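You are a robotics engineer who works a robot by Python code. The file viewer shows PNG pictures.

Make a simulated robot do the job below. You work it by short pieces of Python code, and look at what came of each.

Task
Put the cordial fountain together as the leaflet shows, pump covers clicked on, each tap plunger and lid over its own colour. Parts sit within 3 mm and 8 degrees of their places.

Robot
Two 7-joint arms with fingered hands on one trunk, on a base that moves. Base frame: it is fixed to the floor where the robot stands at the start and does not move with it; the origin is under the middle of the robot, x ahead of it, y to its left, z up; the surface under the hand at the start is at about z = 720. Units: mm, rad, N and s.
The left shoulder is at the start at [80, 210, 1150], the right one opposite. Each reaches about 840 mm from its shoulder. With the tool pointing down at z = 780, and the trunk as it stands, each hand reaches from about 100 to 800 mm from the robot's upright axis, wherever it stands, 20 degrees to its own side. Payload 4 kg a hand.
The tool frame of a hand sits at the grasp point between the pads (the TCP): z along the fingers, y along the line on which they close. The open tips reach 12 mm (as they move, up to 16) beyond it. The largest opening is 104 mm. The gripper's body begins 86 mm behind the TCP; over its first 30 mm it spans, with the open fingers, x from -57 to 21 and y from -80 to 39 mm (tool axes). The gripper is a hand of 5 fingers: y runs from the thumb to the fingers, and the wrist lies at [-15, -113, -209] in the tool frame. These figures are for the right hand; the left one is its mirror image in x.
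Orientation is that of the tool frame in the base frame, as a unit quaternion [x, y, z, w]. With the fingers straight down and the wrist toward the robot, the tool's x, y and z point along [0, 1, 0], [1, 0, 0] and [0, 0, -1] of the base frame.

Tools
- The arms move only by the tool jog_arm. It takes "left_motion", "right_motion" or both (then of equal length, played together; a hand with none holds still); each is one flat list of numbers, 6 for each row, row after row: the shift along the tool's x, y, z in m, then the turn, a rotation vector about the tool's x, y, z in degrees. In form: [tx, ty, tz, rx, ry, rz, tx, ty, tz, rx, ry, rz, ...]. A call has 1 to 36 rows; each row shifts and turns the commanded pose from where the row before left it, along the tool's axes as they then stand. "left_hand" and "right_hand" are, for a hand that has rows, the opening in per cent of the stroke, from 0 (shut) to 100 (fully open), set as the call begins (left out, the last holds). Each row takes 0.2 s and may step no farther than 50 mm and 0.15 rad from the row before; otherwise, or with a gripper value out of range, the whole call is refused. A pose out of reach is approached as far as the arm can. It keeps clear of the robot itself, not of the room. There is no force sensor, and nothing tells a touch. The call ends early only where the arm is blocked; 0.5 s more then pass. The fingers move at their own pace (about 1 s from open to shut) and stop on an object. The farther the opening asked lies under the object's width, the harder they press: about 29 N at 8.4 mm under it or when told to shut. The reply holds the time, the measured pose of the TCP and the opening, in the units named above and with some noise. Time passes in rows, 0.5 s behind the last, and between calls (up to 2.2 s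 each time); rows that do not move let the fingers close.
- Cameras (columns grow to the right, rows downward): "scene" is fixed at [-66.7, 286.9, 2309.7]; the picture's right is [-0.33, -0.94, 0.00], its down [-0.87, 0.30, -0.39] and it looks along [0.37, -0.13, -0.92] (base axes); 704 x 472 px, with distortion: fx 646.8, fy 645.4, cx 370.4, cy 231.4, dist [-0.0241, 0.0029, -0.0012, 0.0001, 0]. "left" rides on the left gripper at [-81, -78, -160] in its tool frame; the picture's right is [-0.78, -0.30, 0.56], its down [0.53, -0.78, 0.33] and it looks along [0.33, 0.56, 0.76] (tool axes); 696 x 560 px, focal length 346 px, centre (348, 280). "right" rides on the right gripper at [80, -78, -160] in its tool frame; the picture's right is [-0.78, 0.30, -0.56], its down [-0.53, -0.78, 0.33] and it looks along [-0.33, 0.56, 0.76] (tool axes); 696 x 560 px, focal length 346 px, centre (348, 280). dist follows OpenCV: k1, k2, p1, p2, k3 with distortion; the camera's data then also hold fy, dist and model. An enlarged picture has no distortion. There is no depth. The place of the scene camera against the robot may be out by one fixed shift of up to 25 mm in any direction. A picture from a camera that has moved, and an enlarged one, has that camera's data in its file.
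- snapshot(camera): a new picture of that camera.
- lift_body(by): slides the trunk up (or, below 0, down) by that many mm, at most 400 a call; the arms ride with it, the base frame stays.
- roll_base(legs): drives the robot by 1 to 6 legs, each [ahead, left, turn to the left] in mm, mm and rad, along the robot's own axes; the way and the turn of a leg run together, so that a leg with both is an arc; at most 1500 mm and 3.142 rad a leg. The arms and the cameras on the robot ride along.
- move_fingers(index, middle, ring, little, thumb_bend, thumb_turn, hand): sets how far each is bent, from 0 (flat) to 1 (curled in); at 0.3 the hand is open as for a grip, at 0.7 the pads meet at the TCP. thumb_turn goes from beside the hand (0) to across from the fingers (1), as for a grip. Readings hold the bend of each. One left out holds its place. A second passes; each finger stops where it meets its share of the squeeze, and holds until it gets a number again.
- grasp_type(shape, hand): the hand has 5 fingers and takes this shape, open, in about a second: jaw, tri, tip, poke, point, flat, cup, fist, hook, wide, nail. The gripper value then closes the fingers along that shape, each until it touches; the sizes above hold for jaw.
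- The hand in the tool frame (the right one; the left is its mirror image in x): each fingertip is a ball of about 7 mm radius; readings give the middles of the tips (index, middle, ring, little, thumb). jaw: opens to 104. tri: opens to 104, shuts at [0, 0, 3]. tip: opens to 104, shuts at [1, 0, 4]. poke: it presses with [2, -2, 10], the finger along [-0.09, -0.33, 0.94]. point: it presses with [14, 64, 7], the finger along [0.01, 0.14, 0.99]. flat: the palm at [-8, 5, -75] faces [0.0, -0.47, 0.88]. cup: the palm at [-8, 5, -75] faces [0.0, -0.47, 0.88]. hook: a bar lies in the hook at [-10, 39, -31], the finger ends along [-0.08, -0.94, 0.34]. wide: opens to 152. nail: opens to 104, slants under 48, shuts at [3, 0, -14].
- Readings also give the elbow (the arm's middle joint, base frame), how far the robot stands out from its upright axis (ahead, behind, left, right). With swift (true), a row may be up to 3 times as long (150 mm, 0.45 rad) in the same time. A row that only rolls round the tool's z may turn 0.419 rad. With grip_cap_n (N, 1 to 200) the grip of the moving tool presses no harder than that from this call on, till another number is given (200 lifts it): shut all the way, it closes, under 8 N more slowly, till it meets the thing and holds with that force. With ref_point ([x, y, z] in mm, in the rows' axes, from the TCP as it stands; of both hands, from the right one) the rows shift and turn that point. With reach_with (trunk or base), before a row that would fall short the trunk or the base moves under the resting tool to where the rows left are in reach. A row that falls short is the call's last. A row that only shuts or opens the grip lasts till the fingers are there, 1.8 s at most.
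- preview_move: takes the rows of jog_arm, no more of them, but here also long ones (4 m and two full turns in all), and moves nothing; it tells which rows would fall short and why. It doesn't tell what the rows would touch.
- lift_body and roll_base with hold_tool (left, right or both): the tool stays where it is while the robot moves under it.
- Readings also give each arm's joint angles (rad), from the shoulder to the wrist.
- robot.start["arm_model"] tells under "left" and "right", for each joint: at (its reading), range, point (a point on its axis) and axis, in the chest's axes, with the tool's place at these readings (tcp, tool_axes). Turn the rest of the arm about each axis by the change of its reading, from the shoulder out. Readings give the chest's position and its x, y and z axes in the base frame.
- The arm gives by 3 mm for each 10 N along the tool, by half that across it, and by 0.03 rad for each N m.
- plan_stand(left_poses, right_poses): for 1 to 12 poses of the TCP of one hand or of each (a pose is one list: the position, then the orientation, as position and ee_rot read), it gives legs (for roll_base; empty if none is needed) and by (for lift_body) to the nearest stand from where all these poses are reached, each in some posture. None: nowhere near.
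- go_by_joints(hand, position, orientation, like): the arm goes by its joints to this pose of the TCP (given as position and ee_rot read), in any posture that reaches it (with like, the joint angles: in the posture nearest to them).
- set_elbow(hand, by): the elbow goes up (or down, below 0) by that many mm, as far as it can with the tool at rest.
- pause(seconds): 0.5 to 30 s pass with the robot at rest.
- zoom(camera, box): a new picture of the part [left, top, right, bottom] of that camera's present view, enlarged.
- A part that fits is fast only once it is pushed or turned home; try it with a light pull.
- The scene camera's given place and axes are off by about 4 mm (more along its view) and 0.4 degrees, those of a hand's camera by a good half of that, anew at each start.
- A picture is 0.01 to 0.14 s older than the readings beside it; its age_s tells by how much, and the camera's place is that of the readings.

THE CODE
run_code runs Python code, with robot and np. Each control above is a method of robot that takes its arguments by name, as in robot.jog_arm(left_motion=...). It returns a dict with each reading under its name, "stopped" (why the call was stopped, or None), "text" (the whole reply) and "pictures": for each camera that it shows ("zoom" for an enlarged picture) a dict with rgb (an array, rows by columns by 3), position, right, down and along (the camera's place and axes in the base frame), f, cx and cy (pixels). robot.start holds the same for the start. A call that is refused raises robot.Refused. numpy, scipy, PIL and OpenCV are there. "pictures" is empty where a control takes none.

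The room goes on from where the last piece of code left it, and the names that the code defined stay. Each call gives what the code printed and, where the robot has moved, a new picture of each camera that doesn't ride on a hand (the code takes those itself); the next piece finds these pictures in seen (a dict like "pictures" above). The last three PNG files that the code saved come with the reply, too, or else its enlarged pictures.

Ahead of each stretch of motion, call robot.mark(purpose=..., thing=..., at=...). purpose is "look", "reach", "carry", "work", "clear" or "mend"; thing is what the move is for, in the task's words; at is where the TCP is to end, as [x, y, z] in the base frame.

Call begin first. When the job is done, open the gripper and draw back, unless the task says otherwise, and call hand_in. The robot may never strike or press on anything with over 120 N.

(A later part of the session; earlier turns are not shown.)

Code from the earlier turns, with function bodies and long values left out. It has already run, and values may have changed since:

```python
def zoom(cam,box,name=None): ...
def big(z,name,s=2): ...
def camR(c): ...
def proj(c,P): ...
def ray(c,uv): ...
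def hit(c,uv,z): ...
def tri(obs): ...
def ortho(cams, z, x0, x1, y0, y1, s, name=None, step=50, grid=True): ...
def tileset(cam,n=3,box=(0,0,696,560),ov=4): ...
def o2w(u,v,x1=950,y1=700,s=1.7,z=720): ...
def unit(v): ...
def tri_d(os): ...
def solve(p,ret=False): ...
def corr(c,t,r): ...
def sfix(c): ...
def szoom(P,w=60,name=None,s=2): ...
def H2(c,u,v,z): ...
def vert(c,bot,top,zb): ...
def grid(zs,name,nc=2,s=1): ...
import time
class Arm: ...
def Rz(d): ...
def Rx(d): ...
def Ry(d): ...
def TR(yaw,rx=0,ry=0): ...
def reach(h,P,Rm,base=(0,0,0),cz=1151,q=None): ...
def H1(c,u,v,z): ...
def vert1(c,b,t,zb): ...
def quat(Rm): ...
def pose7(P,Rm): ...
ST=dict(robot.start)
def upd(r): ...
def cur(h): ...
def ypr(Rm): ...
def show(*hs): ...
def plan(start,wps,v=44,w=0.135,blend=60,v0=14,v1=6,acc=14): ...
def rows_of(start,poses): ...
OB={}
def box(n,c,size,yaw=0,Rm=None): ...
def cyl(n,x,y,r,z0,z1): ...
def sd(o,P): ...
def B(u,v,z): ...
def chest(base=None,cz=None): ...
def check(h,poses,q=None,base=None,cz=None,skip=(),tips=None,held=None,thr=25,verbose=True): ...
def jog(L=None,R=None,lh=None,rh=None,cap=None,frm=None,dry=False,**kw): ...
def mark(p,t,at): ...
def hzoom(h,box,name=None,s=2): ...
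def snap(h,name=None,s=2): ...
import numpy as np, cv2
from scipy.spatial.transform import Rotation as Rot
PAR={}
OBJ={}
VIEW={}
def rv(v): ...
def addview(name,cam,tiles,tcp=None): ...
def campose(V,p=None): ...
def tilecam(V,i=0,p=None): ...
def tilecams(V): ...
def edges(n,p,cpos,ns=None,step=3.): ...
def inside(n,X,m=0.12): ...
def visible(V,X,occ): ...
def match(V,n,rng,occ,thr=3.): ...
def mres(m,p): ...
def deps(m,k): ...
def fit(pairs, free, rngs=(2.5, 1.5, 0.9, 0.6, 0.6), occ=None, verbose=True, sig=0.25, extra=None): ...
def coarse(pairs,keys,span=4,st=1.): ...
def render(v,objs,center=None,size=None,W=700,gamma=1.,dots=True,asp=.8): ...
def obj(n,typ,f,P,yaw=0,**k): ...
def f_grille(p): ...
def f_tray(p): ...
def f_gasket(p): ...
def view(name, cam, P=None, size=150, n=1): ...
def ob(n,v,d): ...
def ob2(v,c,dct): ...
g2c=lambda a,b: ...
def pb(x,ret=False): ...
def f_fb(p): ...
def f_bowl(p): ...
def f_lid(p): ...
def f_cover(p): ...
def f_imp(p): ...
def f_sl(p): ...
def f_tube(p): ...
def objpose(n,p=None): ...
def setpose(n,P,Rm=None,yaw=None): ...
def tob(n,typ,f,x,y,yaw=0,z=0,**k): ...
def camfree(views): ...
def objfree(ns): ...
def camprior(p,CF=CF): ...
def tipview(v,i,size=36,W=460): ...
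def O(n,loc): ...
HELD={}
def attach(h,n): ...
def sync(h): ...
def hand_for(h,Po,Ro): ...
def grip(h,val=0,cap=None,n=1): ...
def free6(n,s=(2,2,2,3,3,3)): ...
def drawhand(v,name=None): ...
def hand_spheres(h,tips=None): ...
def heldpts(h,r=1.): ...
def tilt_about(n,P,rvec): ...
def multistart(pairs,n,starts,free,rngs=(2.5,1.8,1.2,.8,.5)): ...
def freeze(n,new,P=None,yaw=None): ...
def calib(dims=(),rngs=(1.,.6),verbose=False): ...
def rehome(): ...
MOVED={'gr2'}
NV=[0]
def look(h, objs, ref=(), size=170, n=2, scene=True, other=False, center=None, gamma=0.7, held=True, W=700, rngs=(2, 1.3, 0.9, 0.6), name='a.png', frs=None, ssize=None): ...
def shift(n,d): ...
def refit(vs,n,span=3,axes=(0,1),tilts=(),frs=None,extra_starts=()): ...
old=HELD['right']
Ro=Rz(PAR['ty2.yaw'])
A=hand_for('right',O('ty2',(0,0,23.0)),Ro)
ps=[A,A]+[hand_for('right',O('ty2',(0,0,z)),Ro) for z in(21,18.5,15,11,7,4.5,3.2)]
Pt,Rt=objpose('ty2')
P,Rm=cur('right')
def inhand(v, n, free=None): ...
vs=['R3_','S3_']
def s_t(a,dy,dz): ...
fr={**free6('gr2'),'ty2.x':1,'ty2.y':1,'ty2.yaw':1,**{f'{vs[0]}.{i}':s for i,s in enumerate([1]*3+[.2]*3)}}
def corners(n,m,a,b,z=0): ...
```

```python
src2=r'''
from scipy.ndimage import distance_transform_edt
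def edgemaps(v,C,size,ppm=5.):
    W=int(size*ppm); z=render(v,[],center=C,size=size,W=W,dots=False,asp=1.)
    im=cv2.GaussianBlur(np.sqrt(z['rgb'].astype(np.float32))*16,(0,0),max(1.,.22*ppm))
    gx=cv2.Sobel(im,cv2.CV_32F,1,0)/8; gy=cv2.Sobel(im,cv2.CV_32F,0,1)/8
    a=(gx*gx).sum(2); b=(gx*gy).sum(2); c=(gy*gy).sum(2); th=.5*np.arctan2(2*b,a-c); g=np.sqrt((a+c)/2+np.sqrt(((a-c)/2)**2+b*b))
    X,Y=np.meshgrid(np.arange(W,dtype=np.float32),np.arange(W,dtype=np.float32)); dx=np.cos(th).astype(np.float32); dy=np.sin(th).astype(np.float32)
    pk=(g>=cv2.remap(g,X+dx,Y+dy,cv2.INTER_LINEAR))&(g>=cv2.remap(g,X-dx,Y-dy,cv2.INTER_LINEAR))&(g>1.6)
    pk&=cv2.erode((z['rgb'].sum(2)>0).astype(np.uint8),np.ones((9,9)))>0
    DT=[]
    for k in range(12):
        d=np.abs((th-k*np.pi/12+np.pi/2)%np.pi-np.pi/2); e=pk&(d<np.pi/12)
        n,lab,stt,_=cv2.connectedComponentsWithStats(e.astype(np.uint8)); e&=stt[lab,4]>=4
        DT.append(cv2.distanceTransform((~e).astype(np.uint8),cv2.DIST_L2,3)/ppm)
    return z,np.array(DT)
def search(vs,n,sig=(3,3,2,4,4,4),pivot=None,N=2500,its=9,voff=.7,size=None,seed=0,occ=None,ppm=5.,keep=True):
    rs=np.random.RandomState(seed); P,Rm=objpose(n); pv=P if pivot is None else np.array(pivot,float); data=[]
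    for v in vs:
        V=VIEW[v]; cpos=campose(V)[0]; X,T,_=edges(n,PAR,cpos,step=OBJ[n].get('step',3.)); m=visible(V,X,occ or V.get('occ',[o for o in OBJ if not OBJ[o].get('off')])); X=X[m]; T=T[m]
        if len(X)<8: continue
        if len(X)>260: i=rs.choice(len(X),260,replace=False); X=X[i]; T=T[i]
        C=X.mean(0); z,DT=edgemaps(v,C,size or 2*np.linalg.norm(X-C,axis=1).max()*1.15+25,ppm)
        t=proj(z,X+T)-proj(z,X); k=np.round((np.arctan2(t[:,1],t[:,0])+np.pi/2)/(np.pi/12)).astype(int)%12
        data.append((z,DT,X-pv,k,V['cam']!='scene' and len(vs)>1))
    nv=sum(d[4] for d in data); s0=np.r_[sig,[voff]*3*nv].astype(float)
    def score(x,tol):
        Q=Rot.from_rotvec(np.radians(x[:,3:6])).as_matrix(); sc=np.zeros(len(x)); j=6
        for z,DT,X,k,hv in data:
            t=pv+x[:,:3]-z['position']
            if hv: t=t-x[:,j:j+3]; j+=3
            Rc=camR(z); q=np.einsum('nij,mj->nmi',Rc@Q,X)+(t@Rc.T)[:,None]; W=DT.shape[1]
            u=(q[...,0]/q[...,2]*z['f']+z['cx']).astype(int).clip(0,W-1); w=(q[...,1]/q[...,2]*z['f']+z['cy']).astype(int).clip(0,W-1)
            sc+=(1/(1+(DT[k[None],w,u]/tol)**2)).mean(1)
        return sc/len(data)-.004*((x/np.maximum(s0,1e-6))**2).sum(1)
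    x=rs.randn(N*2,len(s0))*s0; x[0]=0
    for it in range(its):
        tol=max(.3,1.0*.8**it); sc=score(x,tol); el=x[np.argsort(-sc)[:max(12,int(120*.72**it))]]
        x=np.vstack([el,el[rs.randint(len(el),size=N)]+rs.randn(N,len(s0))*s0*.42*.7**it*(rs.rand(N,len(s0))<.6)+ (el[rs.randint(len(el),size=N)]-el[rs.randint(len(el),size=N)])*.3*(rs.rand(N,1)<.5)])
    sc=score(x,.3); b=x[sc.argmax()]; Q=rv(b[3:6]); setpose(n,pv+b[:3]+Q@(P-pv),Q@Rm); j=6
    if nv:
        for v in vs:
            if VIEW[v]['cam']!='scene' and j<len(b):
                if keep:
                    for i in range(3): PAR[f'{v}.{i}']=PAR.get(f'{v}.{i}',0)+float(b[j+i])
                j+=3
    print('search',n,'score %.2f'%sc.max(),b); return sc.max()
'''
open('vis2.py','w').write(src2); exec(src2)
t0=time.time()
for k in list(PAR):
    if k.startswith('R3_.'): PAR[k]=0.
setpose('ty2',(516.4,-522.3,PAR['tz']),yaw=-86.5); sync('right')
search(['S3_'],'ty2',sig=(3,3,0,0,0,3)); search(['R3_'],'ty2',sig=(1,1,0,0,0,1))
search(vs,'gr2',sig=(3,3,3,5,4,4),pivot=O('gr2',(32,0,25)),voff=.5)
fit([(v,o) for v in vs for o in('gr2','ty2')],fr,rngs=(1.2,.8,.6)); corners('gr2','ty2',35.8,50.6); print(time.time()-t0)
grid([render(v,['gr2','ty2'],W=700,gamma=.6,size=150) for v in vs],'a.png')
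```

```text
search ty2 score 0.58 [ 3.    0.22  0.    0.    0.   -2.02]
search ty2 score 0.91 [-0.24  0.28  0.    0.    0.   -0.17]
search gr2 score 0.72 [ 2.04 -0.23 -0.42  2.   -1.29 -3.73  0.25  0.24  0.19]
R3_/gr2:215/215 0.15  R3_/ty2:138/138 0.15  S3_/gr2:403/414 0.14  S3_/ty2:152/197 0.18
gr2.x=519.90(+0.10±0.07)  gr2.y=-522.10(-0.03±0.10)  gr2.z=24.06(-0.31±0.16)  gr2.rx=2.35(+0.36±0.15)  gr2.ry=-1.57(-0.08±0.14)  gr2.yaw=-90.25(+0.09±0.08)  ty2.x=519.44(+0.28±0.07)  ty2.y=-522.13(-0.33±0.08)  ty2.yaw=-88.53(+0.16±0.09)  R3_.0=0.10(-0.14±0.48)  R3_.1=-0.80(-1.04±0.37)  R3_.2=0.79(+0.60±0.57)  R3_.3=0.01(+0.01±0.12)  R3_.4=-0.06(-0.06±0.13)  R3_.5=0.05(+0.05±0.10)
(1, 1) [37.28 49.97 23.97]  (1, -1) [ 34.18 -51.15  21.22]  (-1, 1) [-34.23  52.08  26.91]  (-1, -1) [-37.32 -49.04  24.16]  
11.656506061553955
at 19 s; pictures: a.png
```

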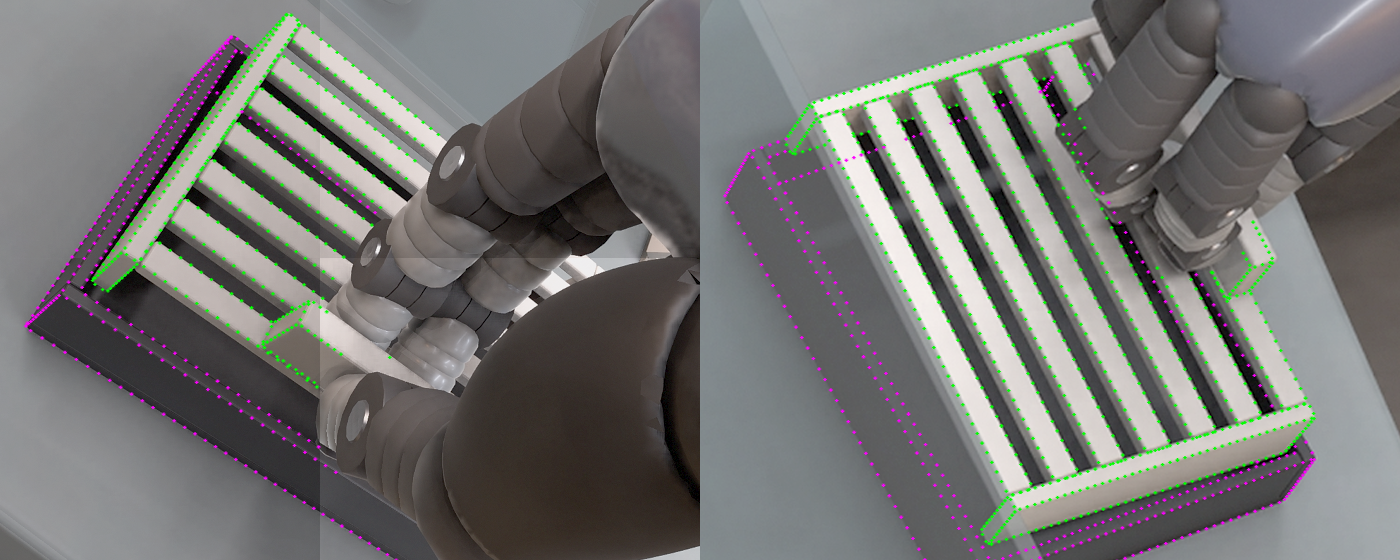

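```python
attach('right','gr2')
def corner_in(h,m,A,zrim,zfloor,clr=1.0,pitch=3.5,roll=2.,inset=1.5,over=1.,dip=2.8,Pm=None,z0=None):
    # A: corner of the held part (its own frame), goes in first; m: the frame it goes into
    Pt,Rt=objpose(m) if Pm is None else Pm; A=np.array(A,float); sx,sy=np.sign(A[:2]); out=[]
    def ps(off,z,k):
        Ro=Rt@rv([-sy*roll*k,sx*pitch*k,0]); Aw=Pt+Rt@np.array([A[0]+sx*off,A[1]+sy*off,z]); return hand_for(h,Aw-Ro@A,Ro)
    o=clr+over
    for off,z,k in[(-inset,zrim+1.5 if z0 is None else z0,1),(-inset,zrim-dip*.5,1),(-inset,zrim-dip,1),(0,zrim-dip,1),(o*.7,zrim-dip,1),(o,zrim-dip,1),(o,zrim-dip-.3,.6),(o,zrim-dip-.6,.2),(o,zrim-dip-1,0)]: out.append(ps(off,z,k))
    z=zrim-dip-1
    while z>zfloor+1e-6:
        z=max(zfloor,z-4); out.append(ps(o-.5,z,0))
    return out
ps=corner_in('right','ty2',(35.8,-50.6,0),21.1,3.2)
mark('carry','drip grille',ps[-1][0])
jog(R=ps); sync('right')
def look(h,objs,ref=(),size=170,n=2,scene=True,other=False,center=None,gamma=.65,W=700,rngs=(1.2,.8,.6),name='a.png',ssize=None,sig=(2,2,2,3,3,3),refsig=None,pivot=None,vn=.7,prior=None):
    NV[0]+=1; k=NV[0]; C=objpose(objs[0])[0] if center is None else np.array(center,float); vs=[]
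    for cam,on in((h,True),('scene',scene),('left' if h=='right' else 'right',other)):
        if on:
            v=f'{cam[0].upper()}{k}_'; view(v,cam,C,size if cam==h else (ssize or size*.8),n if cam==h else 1); vs.append(v)
    return solve_look(vs,objs,ref,size,C,gamma,W,rngs,name,ssize,sig,refsig,pivot,vn,prior)
def solve_look(vs,objs,ref=(),size=170,C=None,gamma=.65,W=700,rngs=(1.2,.8,.6),name='a.png',ssize=None,sig=(2,2,2,3,3,3),refsig=None,pivot=None,vn=.7,prior=None):
    fr={}; C=objpose(objs[0])[0] if C is None else C
    for o in ref:
        if refsig is not None: search(vs,o,sig=refsig,voff=vn*.7); fr.update({k:s for k,s in free6(o,refsig).items() if s>0})
        elif any(VIEW[v]['cam']!='scene' for v in vs): search(vs if len(vs)>1 else vs*2,o,sig=(0,)*6,voff=vn,N=600,its=6)
    for o in objs:
        if sig is not None: search(vs,o,sig=sig,voff=vn*(.4 if ref else .7),pivot=pivot)
        fr.update({k:s for k,s in free6(o,prior or sig or (2,2,2,3,3,3)).items() if s>0})
    for v in vs:
        if VIEW[v]['cam']!='scene' and (len(vs)>1 or ref): fr.update({f'{v}.{i}':s for i,s in enumerate([vn]*3+[.12]*3)})
    fit([(v,o) for v in vs for o in list(objs)+list(ref)],fr,rngs=rngs)
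    grid([render(v,list(objs)+list(ref),W=W,gamma=gamma,center=C,size=size if v==vs[0] else (ssize or size*.8)) for v in vs],name,nc=len(vs)); return vs
vs=look('right',['gr2'],['ty2'],refsig=(2,2,0,0,0,2),pivot=O('gr2',(32,0,25)),sig=(2,2,3,5,3,3)); corners('gr2','ty2',35.8,50.6)
```

```text
right at [ 517.5 -554.7  754.4] err [ 0.49  0.17 -0.5 ] rot err [-0.    0.02 -0.4 ] open 0.0
search ty2 score 0.72 [-1.13 -0.86  0.    0.    0.   -0.12 -0.2  -1.11 -0.2 ]
search gr2 score 0.78 [ 0.27  0.08  1.09 -0.28  0.06  0.83  0.04  0.08 -0.08]
R4_/gr2:202/203 0.15  R4_/ty2:133/133 0.10  S4_/gr2:359/372 0.10  S4_/ty2:198/208 0.15
ty2.x=518.32(+0.01±0.05)  ty2.y=-523.01(-0.02±0.07)  ty2.yaw=-88.62(+0.02±0.09)  gr2.x=518.52(+0.06±0.07)  gr2.y=-523.46(+0.10±0.08)  gr2.z=3.78(+0.15±0.12)  gr2.rx=-0.19(+0.10±0.15)  gr2.ry=-0.07(-0.14±0.15)  gr2.yaw=-88.03(+0.07±0.09)  R4_.0=-0.08(+0.08±0.34)  R4_.1=-1.27(-0.24±0.28)  R4_.2=0.08(+0.35±0.40)  R4_.3=0.00(+0.00±0.09)  R4_.4=0.00(+0.00±0.10)  R4_.5=0.05(+0.05±0.08)
(1, 1) [35.73 51.16  3.96]  (1, -1) [ 36.78 -50.03   3.85]  (-1, 1) [-35.87  50.42   3.72]  (-1, -1) [-34.81 -50.78   3.61]
at 22 s; pictures: scene, a.png
```

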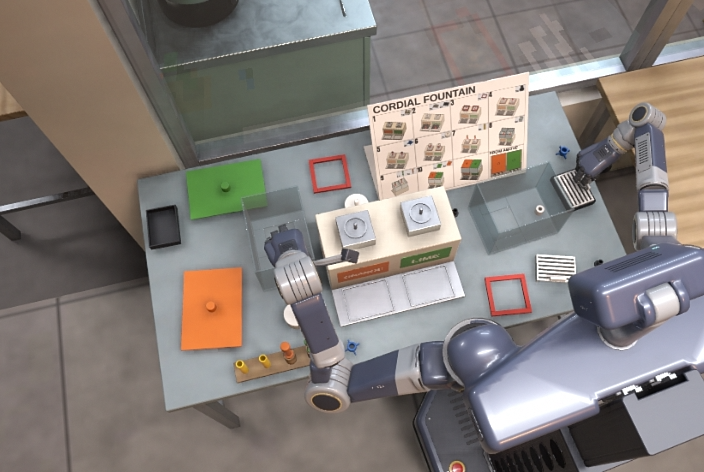

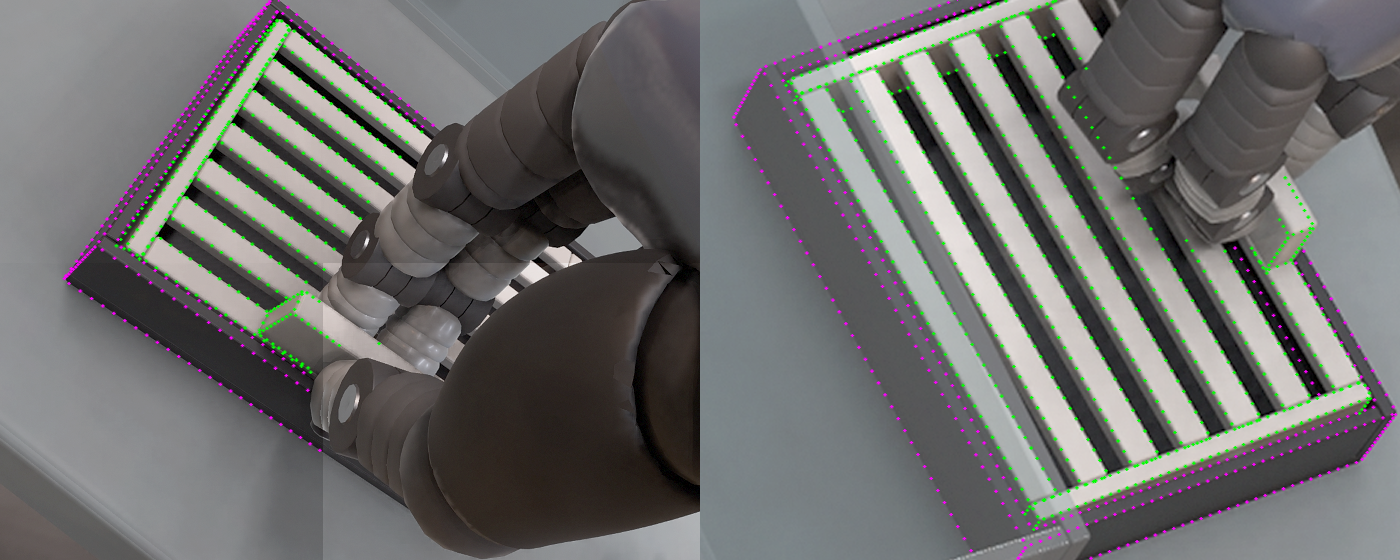

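```python
mark('clear','drip grille',cur('right')[0]+[0,20,70])
grip('right',22); del HELD['right']; MOVED|={'ty2'}
P,Rm=cur('right')
Rt=TR(PAR['ty2.yaw']+90); Pg=O('ty2',(-22,0,0)); print(Pg)
p=plan(cur('right'),[(P+[0,0,40],Rm,25),(Pg+[0,-6,82],Rt)],v0=10,v1=12); check('right',p)
mark('reach','drip tray',Pg+[0,0,14])
jog(R=p); upd(robot.grasp_type(shape='wide',hand='right')); print(ST['right_fingertips'],ST['right_opening'])
PAR.update({'FB.l':326.5,'FB.w':146.7,'FB.h':158,'FB.ph':9,'FB.sx':1,'FB.sy':79.4,'FB.s':79,'FB.sh':32,'FB.ro':27.7,'FB.ri':24.3,'FB.rh':4,'FB.pr':3.8,'FB.pin':26,'FB.cx':-123.5,'FB.cw':88,'FB.cl':118,'FB.ct':3,'FB.ch':2.5})
def rr(v,loc,size,dots=False,W=500,gamma=.8): return render(v,['fb'],center=O('fb',loc),size=size,W=W,gamma=gamma,dots=dots)
grid([rr(v,l,s,True) for l,s in(((-81,136,11),40),((-165,22,11),40),((1,79.4,192),75)) for v in('R0','L1','S1')],'a.png',nc=3)
```

```text
right open 24.2 tips [[8.2, 18.6, 3.4], [-8.2, 17.7, 4.4], [-25.2, -7.4, -55.5], [-36.2, -8.2, -62.9], [0.4, -19.3, 3.9]] at [ 517.5 -554.7  754.5]
[ 517.79 -501.01  718.23]
right 16 rows; ik err 0.1 q_end [ 0.76  0.29 -0.45  1.78  0.31 -1.41 -0.25] elbow [ 154. -461.  857.] near {}
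right at [ 518.6 -507.7  799.4] err [ 0.81 -0.69 -0.83] rot err [0.32 0.17 0.16] open 23.9
[[6.0, 80.8, -11.4], [-11.7, 80.9, -11.3], [-29.2, 76.0, -13.3], [-46.4, 69.2, -29.3], [-0.9, -81.7, -12.3]] 146.8
at 29 s; pictures: scene, a.png
```

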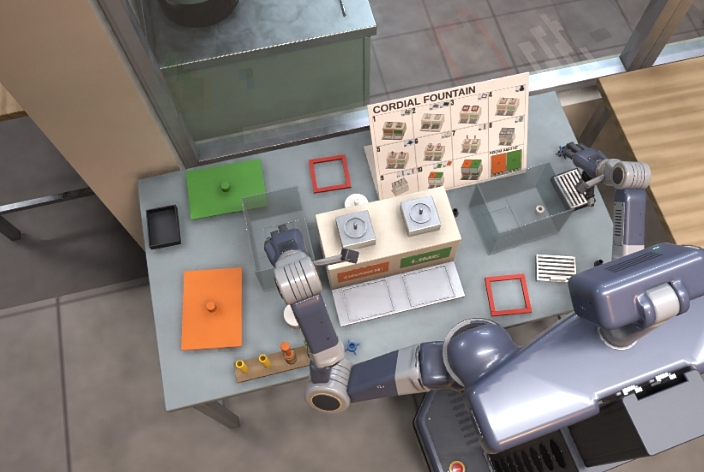

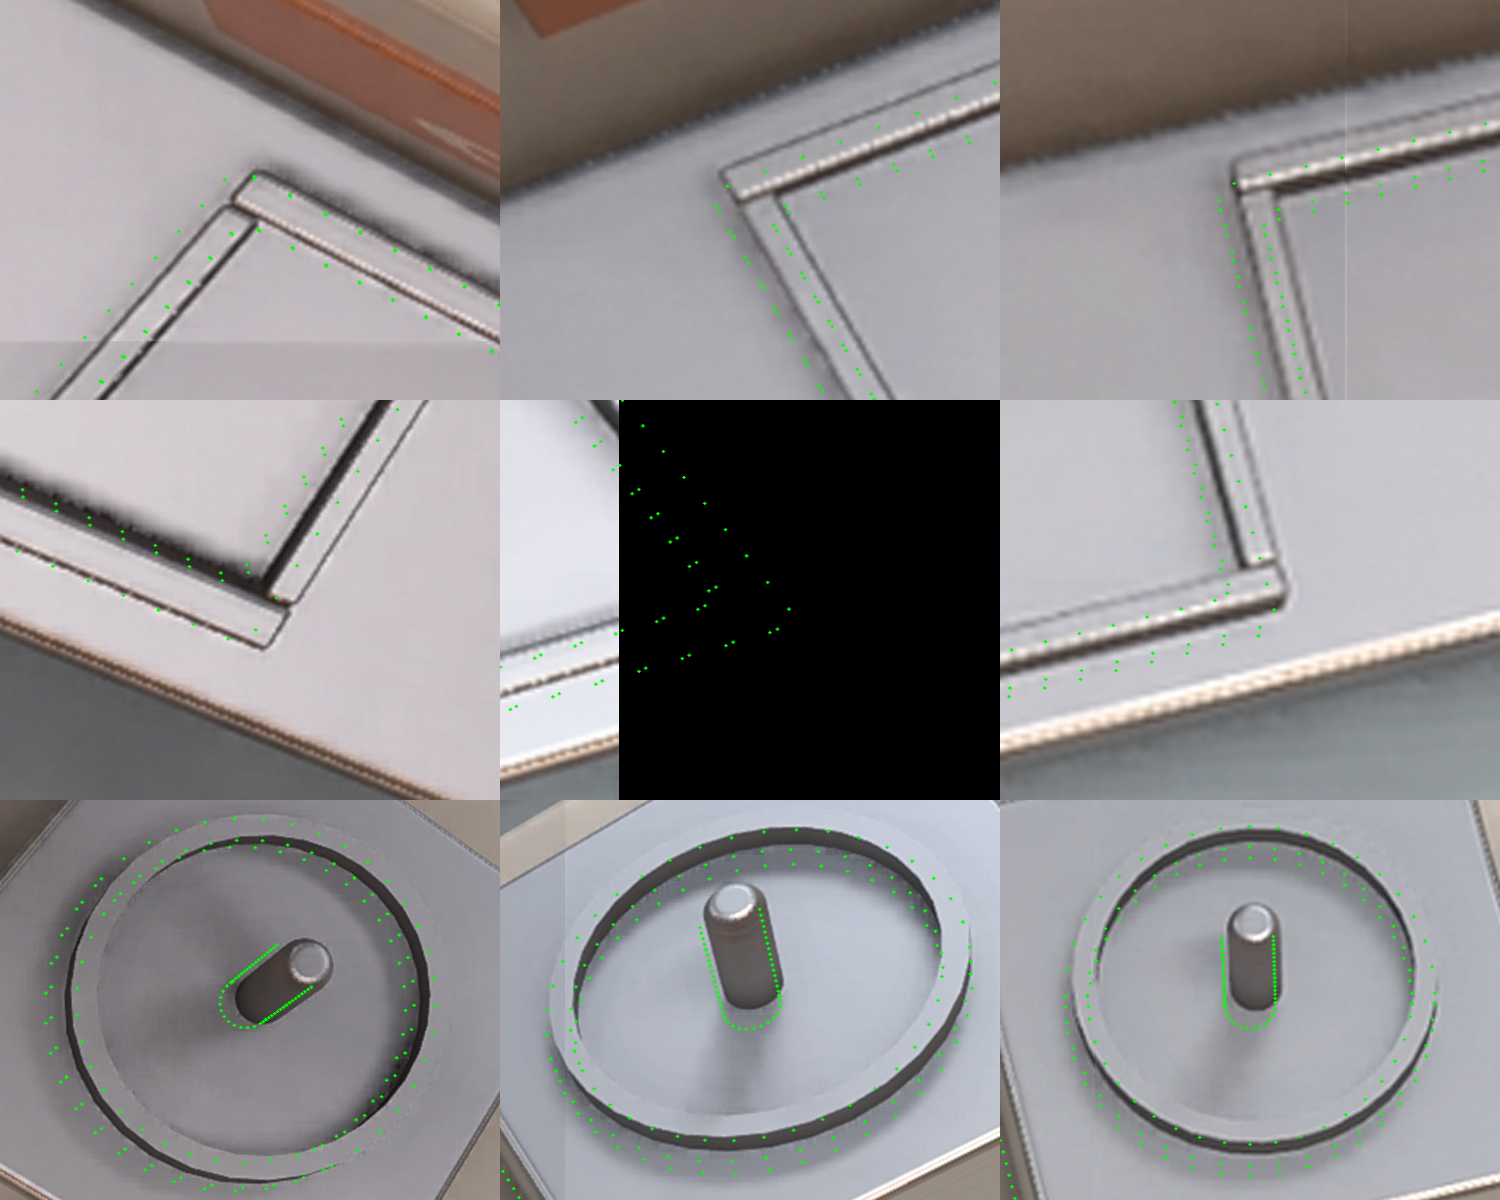

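```python
PAR.update({'RC.w':87.5,'RC.l':117.5,'RC.t':3,'RC.h':2.5,'RG.ro':27.7,'RG.ri':24.3,'RG.h':3.5,'RG.pr':3.9,'RG.pin':24,'SE.s':79,'SE.h':34})
f_rec=lambda p:[('f',0,0,p['RC.w'],p['RC.l'],p['RC.w']-2*p['RC.t'],p['RC.l']-2*p['RC.t'],0,p['RC.h'],'tb')]
f_ring=lambda p:[('t',0,0,p['RG.ro'],p['RG.ri'],0,p['RG.h'],'tb'),('t',0,0,p['RG.pr'],0,0,p['RG.pin'],'bv')]
f_seat=lambda p:[('b',0,0,p['SE.h']/2,p['SE.s'],p['SE.s'],p['SE.h'],'tbv')]
for s,k in((1,'L'),(-1,'R')):
    obj('rc'+k,'RC',f_rec,O('fb',(-122.8,s*79.4-1,10)),PAR['fb.yaw'],step=3,rad=90)
    obj('rg'+k,'RG',f_ring,O('fb',(1.5,s*79.4-1,194)),PAR['fb.yaw'],step=2,rad=50)
    obj('se'+k,'SE',f_seat,O('fb',(1.5,s*79.4-1,158)),PAR['fb.yaw'],step=3,rad=80)
OBJ['fb']['f']=lambda p:[('b',0,0,p['FB.h']/2,p['FB.w'],p['FB.l'],p['FB.h'],'v')]
FIX=['fb','rcL','rcR','rgL','rgR','seL','seR']
for v in('S0','S1','L0','L1','R0','R1','Ra'): VIEW[v]['occ']=FIX+[n for n in OBJ if n.endswith('_0')]
VV={'rcL':['R0','L1','S1'],'rcR':['R0','S1'],'rgL':['R0','L1','S1'],'rgR':['R1','S1'],'seL':['R0','L1','S1'],'seR':['R1','S1']}
for n,v in VV.items(): search(v,n,sig=(1.5,1.5,2,0,0,0),voff=0.001,ppm=8,N=800,keep=False)
fr={}
for n in VV: fr.update({n+'.x':1,n+'.y':1,n+'.z':1})
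for n in('rcL','rcR','seL','seR'): fr[n+'.yaw']=.5
fr.update({k:.3 for k in PAR if k[:3] in('RC.','RG.','SE.') and k!='RG.pin'})
FBP=[(v,n) for n in VV for v in VV[n]]
fit(FBP,fr,rngs=(.7,.5,.4))
Pf,Rf=objpose('fb')
for n in VV: print(n,Rf.T@(objpose(n)[0]-Pf))
grid([render(v,o,center=O(o[0],l),size=s,W=500,gamma=.8) for o,l,s in((['rcL'],(43,58,0),40),(['rgL','seL'],(0,0,0),125)) for v in('R0','L1','S1')],'a.png',nc=3)
```

```text
search rcL score 0.71 [ 0.01  0.05  2.24  0.    0.    0.   -0.    0.    0.   -0.   -0.    0.  ]
search rcR score 0.62 [ 0.25 -1.64  1.32  0.    0.    0.   -0.    0.    0.  ]
search rgL score 0.61 [ 1.24 -0.56 -2.32  0.    0.    0.   -0.    0.    0.   -0.   -0.   -0.  ]
search rgR score 0.63 [ 0.82 -1.29 -1.45  0.    0.    0.    0.   -0.   -0.  ]
search seL score 0.79 [ 0.66 -0.4   0.65  0.    0.    0.    0.   -0.   -0.   -0.    0.   -0.  ]
search seR score 0.73 [-0.23 -1.17  2.86  0.    0.    0.   -0.    0.    0.  ]
R0/rcL:381/427 0.16  L1/rcL:386/429 0.21  S1/rcL:221/423 0.15  R0/rcR:236/281 0.10  S1/rcR:258/396 0.18  R0/rgL:90/104 0.07  L1/rgL:50/104 0.17  S1/rgL:62/104 0.24  R1/rgR:77/80 0.09  S1/rgR:51/102 0.18  R0/seL:142/142 0.10  L1/seL:172/189 0.13  S1/seL:140/154 0.26  R1/seR:130/130 0.11  S1/seR:124/189 0.15
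rcL.x=407.79(+0.02±0.03)  rcL.y=111.68(+0.01±0.04)  rcL.z=12.58(+0.34±0.22)  rcR.x=393.56(+0.28±0.04)  rcR.y=-48.44(-0.30±0.08)  rcR.z=10.76(-0.56±0.23)  rgL.x=532.78(+0.02±0.23)  rgL.y=99.52(-0.01±0.10)  rgL.z=191.85(+0.16±0.66)  rgR.x=517.44(-0.17±0.12)  rgR.y=-59.24(+0.07±0.07)  rgR.z=191.88(-0.67±0.58)  seL.x=532.02(-0.16±0.12)  seL.y=99.74(+0.05±0.06)  seL.z=158.80(+0.15±0.29)  seR.x=516.51(-0.05±0.07)  seR.y=-59.13(+0.06±0.06)  seR.z=160.83(-0.04±0.24)  rcL.yaw=-5.37(-0.05±0.04)  rcR.yaw=-5.28(+0.04±0.05)  seL.yaw=-5.26(+0.06±0.07)  seR.yaw=-5.28(+0.04±0.09)  RC.w=87.15(-0.35±0.05)  RC.l=117.44(-0.06±0.07)  RC.t=3.01(+0.01±0.03)  RC.h=2.26(-0.24±0.18)  RG.ro=27.54(-0.16±0.07)  RG.ri=24.15(-0.15±0.07)  RG.h=3.45(-0.05±0.29)  RG.pr=3.95(+0.05±0.05)  SE.s=78.88(-0.12±0.07)  SE.h=34.16(+0.16±0.18)
rcL [-122.77   78.47   12.58]
rcR [-122.09  -82.28   10.76]
rgL [  2.81  77.95 191.85]
rgR [  2.26 -81.55 191.88]
seL [  2.03  78.1  158.8 ]
seR [  1.33 -81.53 160.83]
at 29 s; pictures: a.png
```

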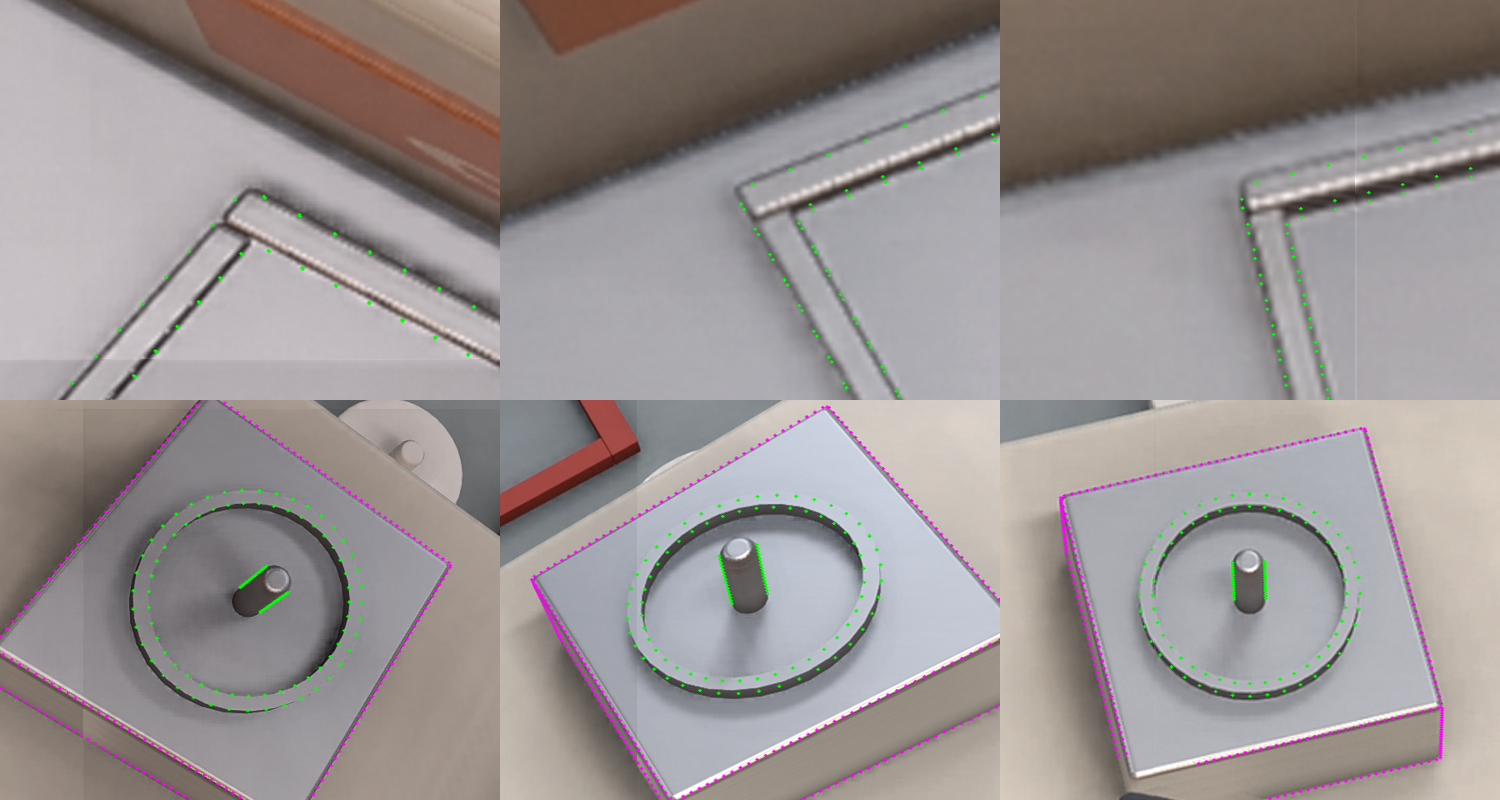

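```python
TZ=PAR['tz']; BY=-5.3; BC=np.array([522.9,20.6])
box('base',B(0,0,TZ+80),(147,327,160),BY); box('plate',B(-123,0,TZ+6),(100,327,12),BY)
for n,k in(('L','seL'),('R','seR')):
    p=objpose(k)[0]; box('seat'+n,(p[0],p[1],TZ+177),(79,79,34),BY); cyl('pin'+n,p[0],p[1],4,TZ+190,TZ+219)
box('bowl2',(493,-333,TZ+74.3),(145.5,204.4,148.6),-0.9)
Pg=O('ty2',(-22,0,15.5)); Rt=TR(PAR['ty2.yaw']+90)
tipsW=[[6,69,-3],[-11,69,-3],[-29,67,-6],[-45,62,-23],[0,-69,-3]]
p=plan(cur('right'),[(Pg,Rt)],v=22,v0=8,v1=4); check('right',p,tips=tipsW)
jog(R=p,rh=82); print(ST['right_fingertips'])
grip('right',60,cap=20)
HELD.pop('right',None)
vs=look('right',['ty2'],sig=(2,2,0,0,0,3),size=190,prior=(2,2,.5,1,1,3))
```

```text
right 5 rows; ik err 0.1 q_end [ 0.49  0.17 -0.15  1.65  0.26 -1.21 -0.38] elbow [ 135. -424.  851.] near {'hand/bowl2': (6.9, 4, 3), 'hand/table': (10.4, 4, 51)}
right at [ 517.7 -500.7  731.6] err [-0.09  0.31 -2.13] rot err [-0.32 -0.    0.08] open 124.3
[[5.6, 68.9, -3.0], [-11.1, 68.9, -2.0], [-27.2, 70.0, -6.6], [-43.1, 65.9, -25.8], [-0.2, -69.0, -4.2]]
right open 108.4 tips [[6.1, 63.7, 0.9], [-11.5, 61.7, 2.2], [-27.7, 58.6, -1.3], [-42.7, 53.7, -17.6], [1.6, -62.7, 0.2]] at [ 516.9 -500.6  732.6]
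search ty2 score 0.45 [ 0.46 -0.31  0.    0.    0.   -0.56  0.68 -0.42  0.56]
R5_/ty2:63/141 0.16  S5_/ty2:59/109 0.17
ty2.x=518.88(+0.11±0.19)  ty2.y=-523.19(+0.12±0.30)  ty2.z=-0.11(-0.11±0.41)  ty2.rx=0.52(+0.52±0.57)  ty2.ry=0.21(+0.21±0.26)  ty2.yaw=-89.32(-0.14±0.20)  R5_.0=0.66(-0.02±0.37)  R5_.1=-0.28(+0.14±0.40)  R5_.2=0.68(+0.12±0.49)  R5_.3=-0.00(-0.00±0.11)  R5_.4=-0.01(-0.01±0.10)  R5_.5=0.01(+0.01±0.10)
at 31 s; pictures: scene, a.png
```

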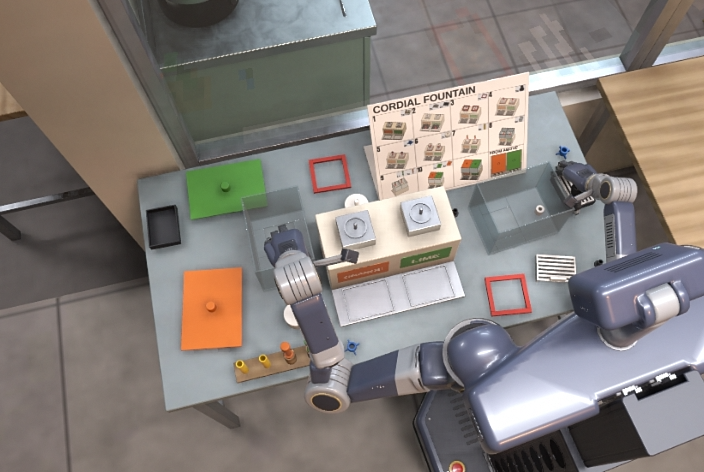

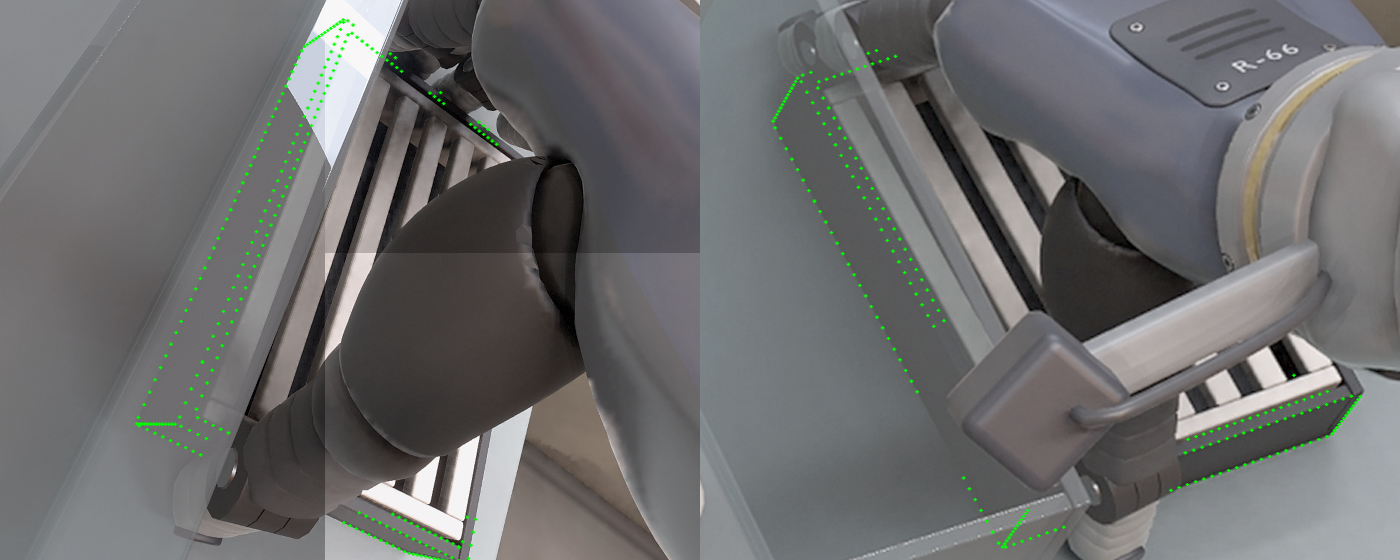

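```python
PAR['ty2.rx']=PAR['ty2.ry']=PAR['ty2.z']=0.
attach('right','ty2')
def ride(n,m):  # n lies in m
    Pm,Rm=objpose(m); Pn,Rn=objpose(n); RIDE[n]=(m,Rm.T@(Pn-Pm),Rm.T@Rn)
RIDE={}; setpose('gr2',O('ty2',(0,0,3.5)),objpose('ty2')[1]); ride('gr2','ty2')
def rides():
    for n,(m,t,r) in RIDE.items(): P,Rm=objpose(m); setpose(n,P+Rm@t,Rm@r)
def sync(h): n,t,r=HELD[h]; P,Rm=cur(h); setpose(n,P+Rm@t,Rm@r); rides()
PAR['rcR.z']=11.7; PAR['rcR.x']+=-.3; PAR['rcR.y']+=.3
Ph,Rh=hand_for('right',O('rcR',(0,0,9)),Rz(BY)); print(Ph,ypr(Rh))
P0,R0_=cur('right')
p=plan(cur('right'),[(P0+[0,-8,65],R0_,35),((345,-500,797),TR(15),70),((318,-230,797),TR(72),90),(Ph+[-12,0,42],Rh,30),(Ph,Rh)],v=42,v0=8,v1=5); check('right',p,held=heldpts('right'))
jog(R=p,dry=True)
```

```text
[370.58 -47.75 753.3 ] [85.64 -0.32 -0.33]
right 21 rows; ik err 0.1 q_end [-0.14  0.43 -0.82  1.52  0.63 -1.24 -0.52] elbow [ 223. -406.  871.] near {'hand/table': (12.7, 0, 30), 'hand/bowl2': (-5.5, 8, 41), 'held/table': (6.7, 0, 104), 'held/bowl2': (0.6, 8, 14), 'held/base': (8.5, 20, 3), 'hand/base': (12.9, 20, 8), 'hand/plate': (13.8, 20, 30), 'held/plate': (7.7, 20, 104)}
every row is in reach
right fingertips at the last pose, as now bent (base frame): [[373.0, 17.0, 755.0], [389.0, 13.0, 754.0], [406.0, 10.0, 757.0], [421.0, 3.0, 774.0], [367.0, -110.0, 756.0]]
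at 31 s; pictures: scene
```

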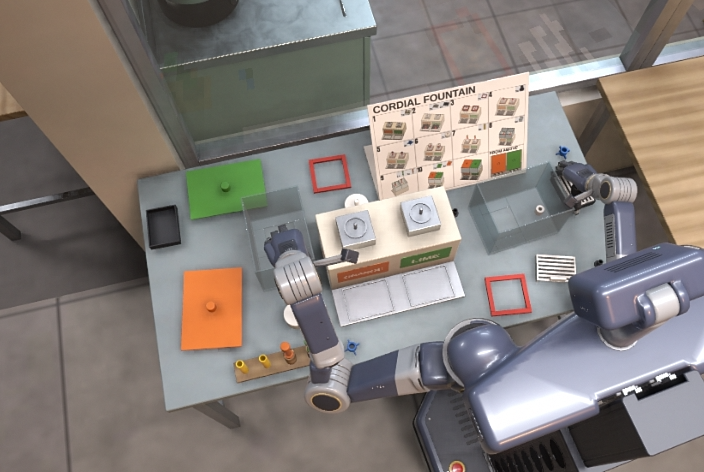

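```python
p=plan(cur('right'),[(P0+[0,-10,65],R0_,35),((305,-515,797),TR(22),70),((312,-230,797),TR(75),90),(Ph+[-14,0,42],Rh,30),(Ph,Rh)],v=42,v0=8,v1=5); check('right',p,held=heldpts('right'))
def minclear(h,p,ob,**k):
    HS=np.vstack([hand_spheres(h),heldpts(h)]) if h in HELD else hand_spheres(h)
    return [round(float((sd(OB[ob],HS[:,:3]@Rm.T+P)-HS[:,3]).min())) for P,Rm in p]
mc=minclear('right',p,'bowl2'); print(mc)
assert min(mc[3:])>18
mark('carry','drip tray',Ph-[0,0,9])
jog(R=p); sync('right'); show('right')
vs=look('right',['ty2'],['rcR'],size=190,sig=(2,2,2,3,3,3),other=False)
corners('ty2','rcR',39.75,54.75)
```

```text
right 22 rows; ik err 0.1 q_end [-0.1   0.45 -0.87  1.52  0.65 -1.23 -0.51] elbow [ 228. -409.  873.] near {'hand/table': (12.6, 0, 30), 'hand/bowl2': (12.5, 0, 3), 'held/table': (6.5, 0, 104), 'held/base': (8.5, 21, 3), 'hand/base': (12.9, 21, 8), 'hand/plate': (13.8, 21, 30), 'held/plate': (7.7, 21, 104)}
[13, 34, 51, 52, 50, 48, 43, 44, 27, 23, 25, 27, 28, 29, 40, 42, 49, 80, 104, 95, 85, 81]
right at [373.8 -46.5 756.4] err [3.22 1.25 3.1 ] rot err [ 0.17  0.45 -0.34] open 99.8
right [373.8 -46.5 756.4] ypr [85.3  -0.45  0.13] open 99.8 wide elbow [227.5, -407.0, 872.3] q [-0.122, 0.445, -0.838, 1.518, 0.649, -1.237, -0.511]
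t 36.0 base [31.5, -195.7, 0.0] chest z 1151.1
search rcR score 0.62 [0.   0.   0.   0.   0.   0.   1.36 0.41 0.38]
search ty2 score 0.74 [ 1.97 -0.86 -1.2   1.8  -0.69  0.59 -0.1  -0.09 -0.09]
R6_/ty2:118/134 0.19  R6_/rcR:158/183 0.17  S6_/ty2:72/75 0.15  S6_/rcR:129/140 0.28
ty2.x=398.30(-0.03±0.16)  ty2.y=-47.77(+0.06±0.13)  ty2.z=22.42(+0.00±0.44)  ty2.rx=2.05(+0.09±0.29)  ty2.ry=-0.05(+0.18±0.25)  ty2.yaw=-4.86(+0.18±0.11)  R6_.0=1.35(+0.10±0.33)  R6_.1=0.41(+0.09±0.35)  R6_.2=0.18(-0.11±0.46)  R6_.3=-0.01(-0.01±0.10)  R6_.4=-0.05(-0.05±0.10)  R6_.5=0.05(+0.05±0.07)
(1, 1) [44.33 55.84 12.6 ]  (1, -1) [ 45.14 -53.59   8.68]  (-1, 1) [-35.16  55.24  12.77]  (-1, -1) [-34.35 -54.18   8.85]
at 36 s; pictures: scene, a.png
```

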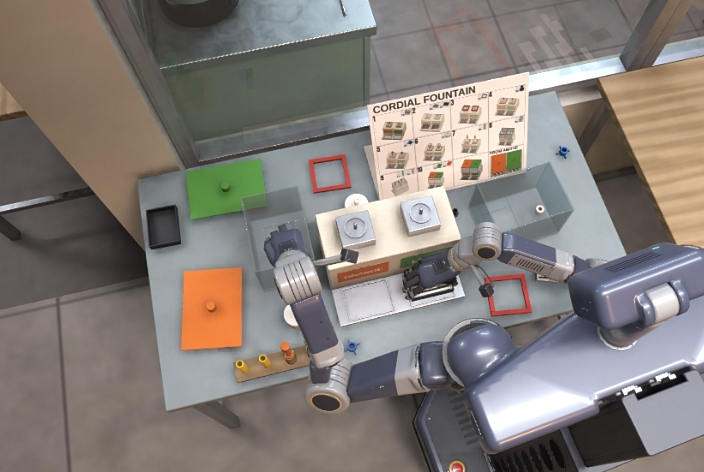

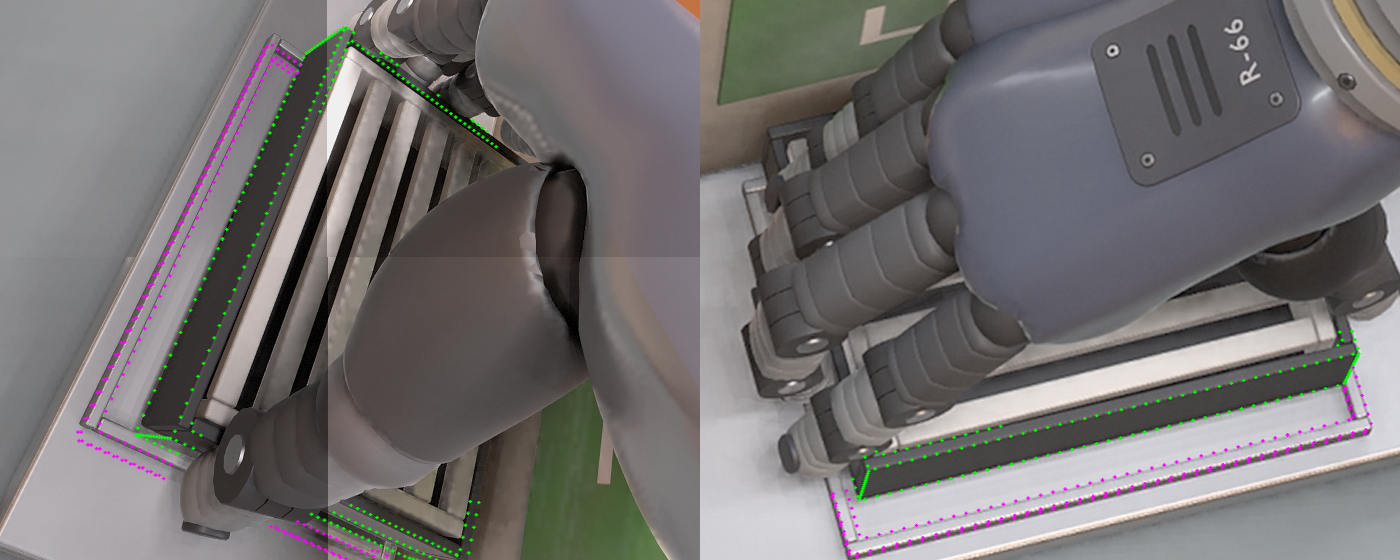

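```python
for k in list(PAR):
    if k.startswith('R6_.'): PAR[k]=0.
save=objpose('rcR')
search(['R6_'],'rcR',sig=(3,3,4,1,1,1),ppm=7); fit([('R6_','rcR')],free6('rcR',(3,3,3,.3,.3,.5)),rngs=(.8,.6,.4)); print(objpose('rcR')[0]-save[0])
search(['R6_'],'ty2',sig=(3,3,4,2,2,2),ppm=7); fit([('R6_','ty2')],free6('ty2',(3,3,3,2,2,2)),rngs=(.8,.6,.4))
a=render('R6_',['ty2','rcR'],W=1100,size=175,gamma=.7,asp=.9); setpose('rcR',*save)
grid([a],'a.png',nc=1)
print([(t['f'],t['cx'],t['cy'],t['rgb'].shape) for t in VIEW['R6_']['tiles']])
```

```text
search rcR score 0.76 [-2.4   2.25  2.07  0.79 -0.61  0.14]
R6_/rcR:173/179 0.09
rcR.x=390.86(+0.00±0.16)  rcR.y=-45.85(+0.03±0.12)  rcR.z=13.89(+0.12±0.55)  rcR.rx=0.82(+0.03±0.27)  rcR.ry=-0.62(-0.02±0.29)  rcR.yaw=-5.15(-0.01±0.09)
[-2.4   2.29  2.19]
search ty2 score 0.76 [-0.7   1.19 -1.59 -1.45  0.21 -0.62]
R6_/ty2:135/144 0.10
ty2.x=397.72(+0.12±0.21)  ty2.y=-46.58(+0.00±0.12)  ty2.z=20.71(-0.13±0.32)  ty2.rx=0.72(+0.12±0.25)  ty2.ry=-0.01(-0.16±0.27)  ty2.yaw=-5.42(+0.07±0.12)
[(1282.4, 598.3, 200.3, (560, 696, 3)), (1282.4, 19.8, 200.3, (560, 696, 3)), (1291.0, 600.0, -268.8, (560, 696, 3)), (1291.0, 17.6, -268.8, (560, 696, 3))]
at 36 s; pictures: a.png
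```

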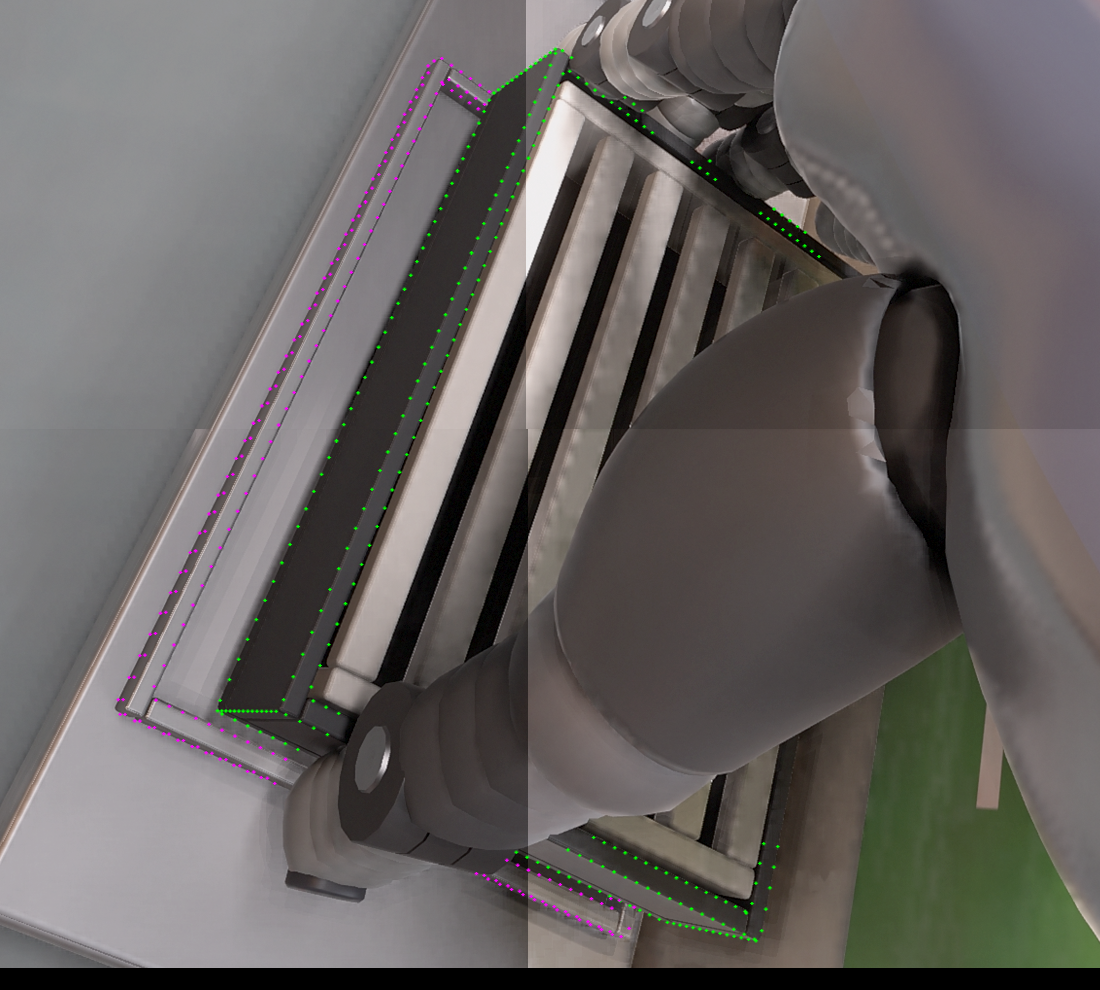

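```python
PAR['R6_.0'],PAR['R6_.1'],PAR['R6_.2']=1.2,-3.0,-.5
setpose('ty2',(398.3,-49.5,PAR['tz']+21),yaw=-5.2); rides()
OBJ['gr2']['off']=False
search(vs,'ty2',sig=(1.5,1.5,2,2,2,1),voff=.3,ppm=7)
fr={**free6('ty2'),'rcR.x':.5,'rcR.y':.5,'rcR.z':1,**{f'R6_.{i}':s for i,s in enumerate([1]*3+[.2]*3)}}
fit([(v,o) for v in vs for o in('ty2','rcR')]+[('R0','rcR'),('S1','rcR')],fr,rngs=(1,.7,.5)); rides(); corners('ty2','rcR',39.75,54.75)
grid([render(v,['ty2','rcR'],W=800,size=165,gamma=.7,asp=.9) for v in vs],'a.png')
```

```text
search ty2 score 0.76 [ 0.81  0.71 -1.81  1.49 -0.1   0.06 -0.21  0.28 -0.04]
R6_/ty2:150/160 0.16  R6_/rcR:178/185 0.30  S6_/ty2:91/94 0.20  S6_/rcR:138/140 0.30  R0/rcR:238/281 0.11  S1/rcR:338/396 0.28
ty2.x=399.27(+0.16±0.16)  ty2.y=-49.19(-0.40±0.14)  ty2.z=18.46(-0.73±0.45)  ty2.rx=0.74(-0.75±0.28)  ty2.ry=0.11(+0.21±0.24)  ty2.yaw=-5.31(-0.17±0.11)  rcR.x=393.54(+0.28±0.03)  rcR.y=-48.45(-0.31±0.06)  rcR.z=10.69(-1.01±0.17)  R6_.0=1.31(+0.32±0.45)  R6_.1=-2.31(+0.42±0.49)  R6_.2=-2.13(-1.59±0.52)  R6_.3=-0.15(-0.15±0.15)  R6_.4=-0.14(-0.14±0.14)  R6_.5=0.02(+0.02±0.08)
(1, 1) [45.55 54.51  8.34]  (1, -1) [ 45.5  -54.98   6.96]  (-1, 1) [-33.95  54.55   8.58]  (-1, -1) [-34.   -54.95   7.2 ]
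at 36 s; pictures: a.png
```

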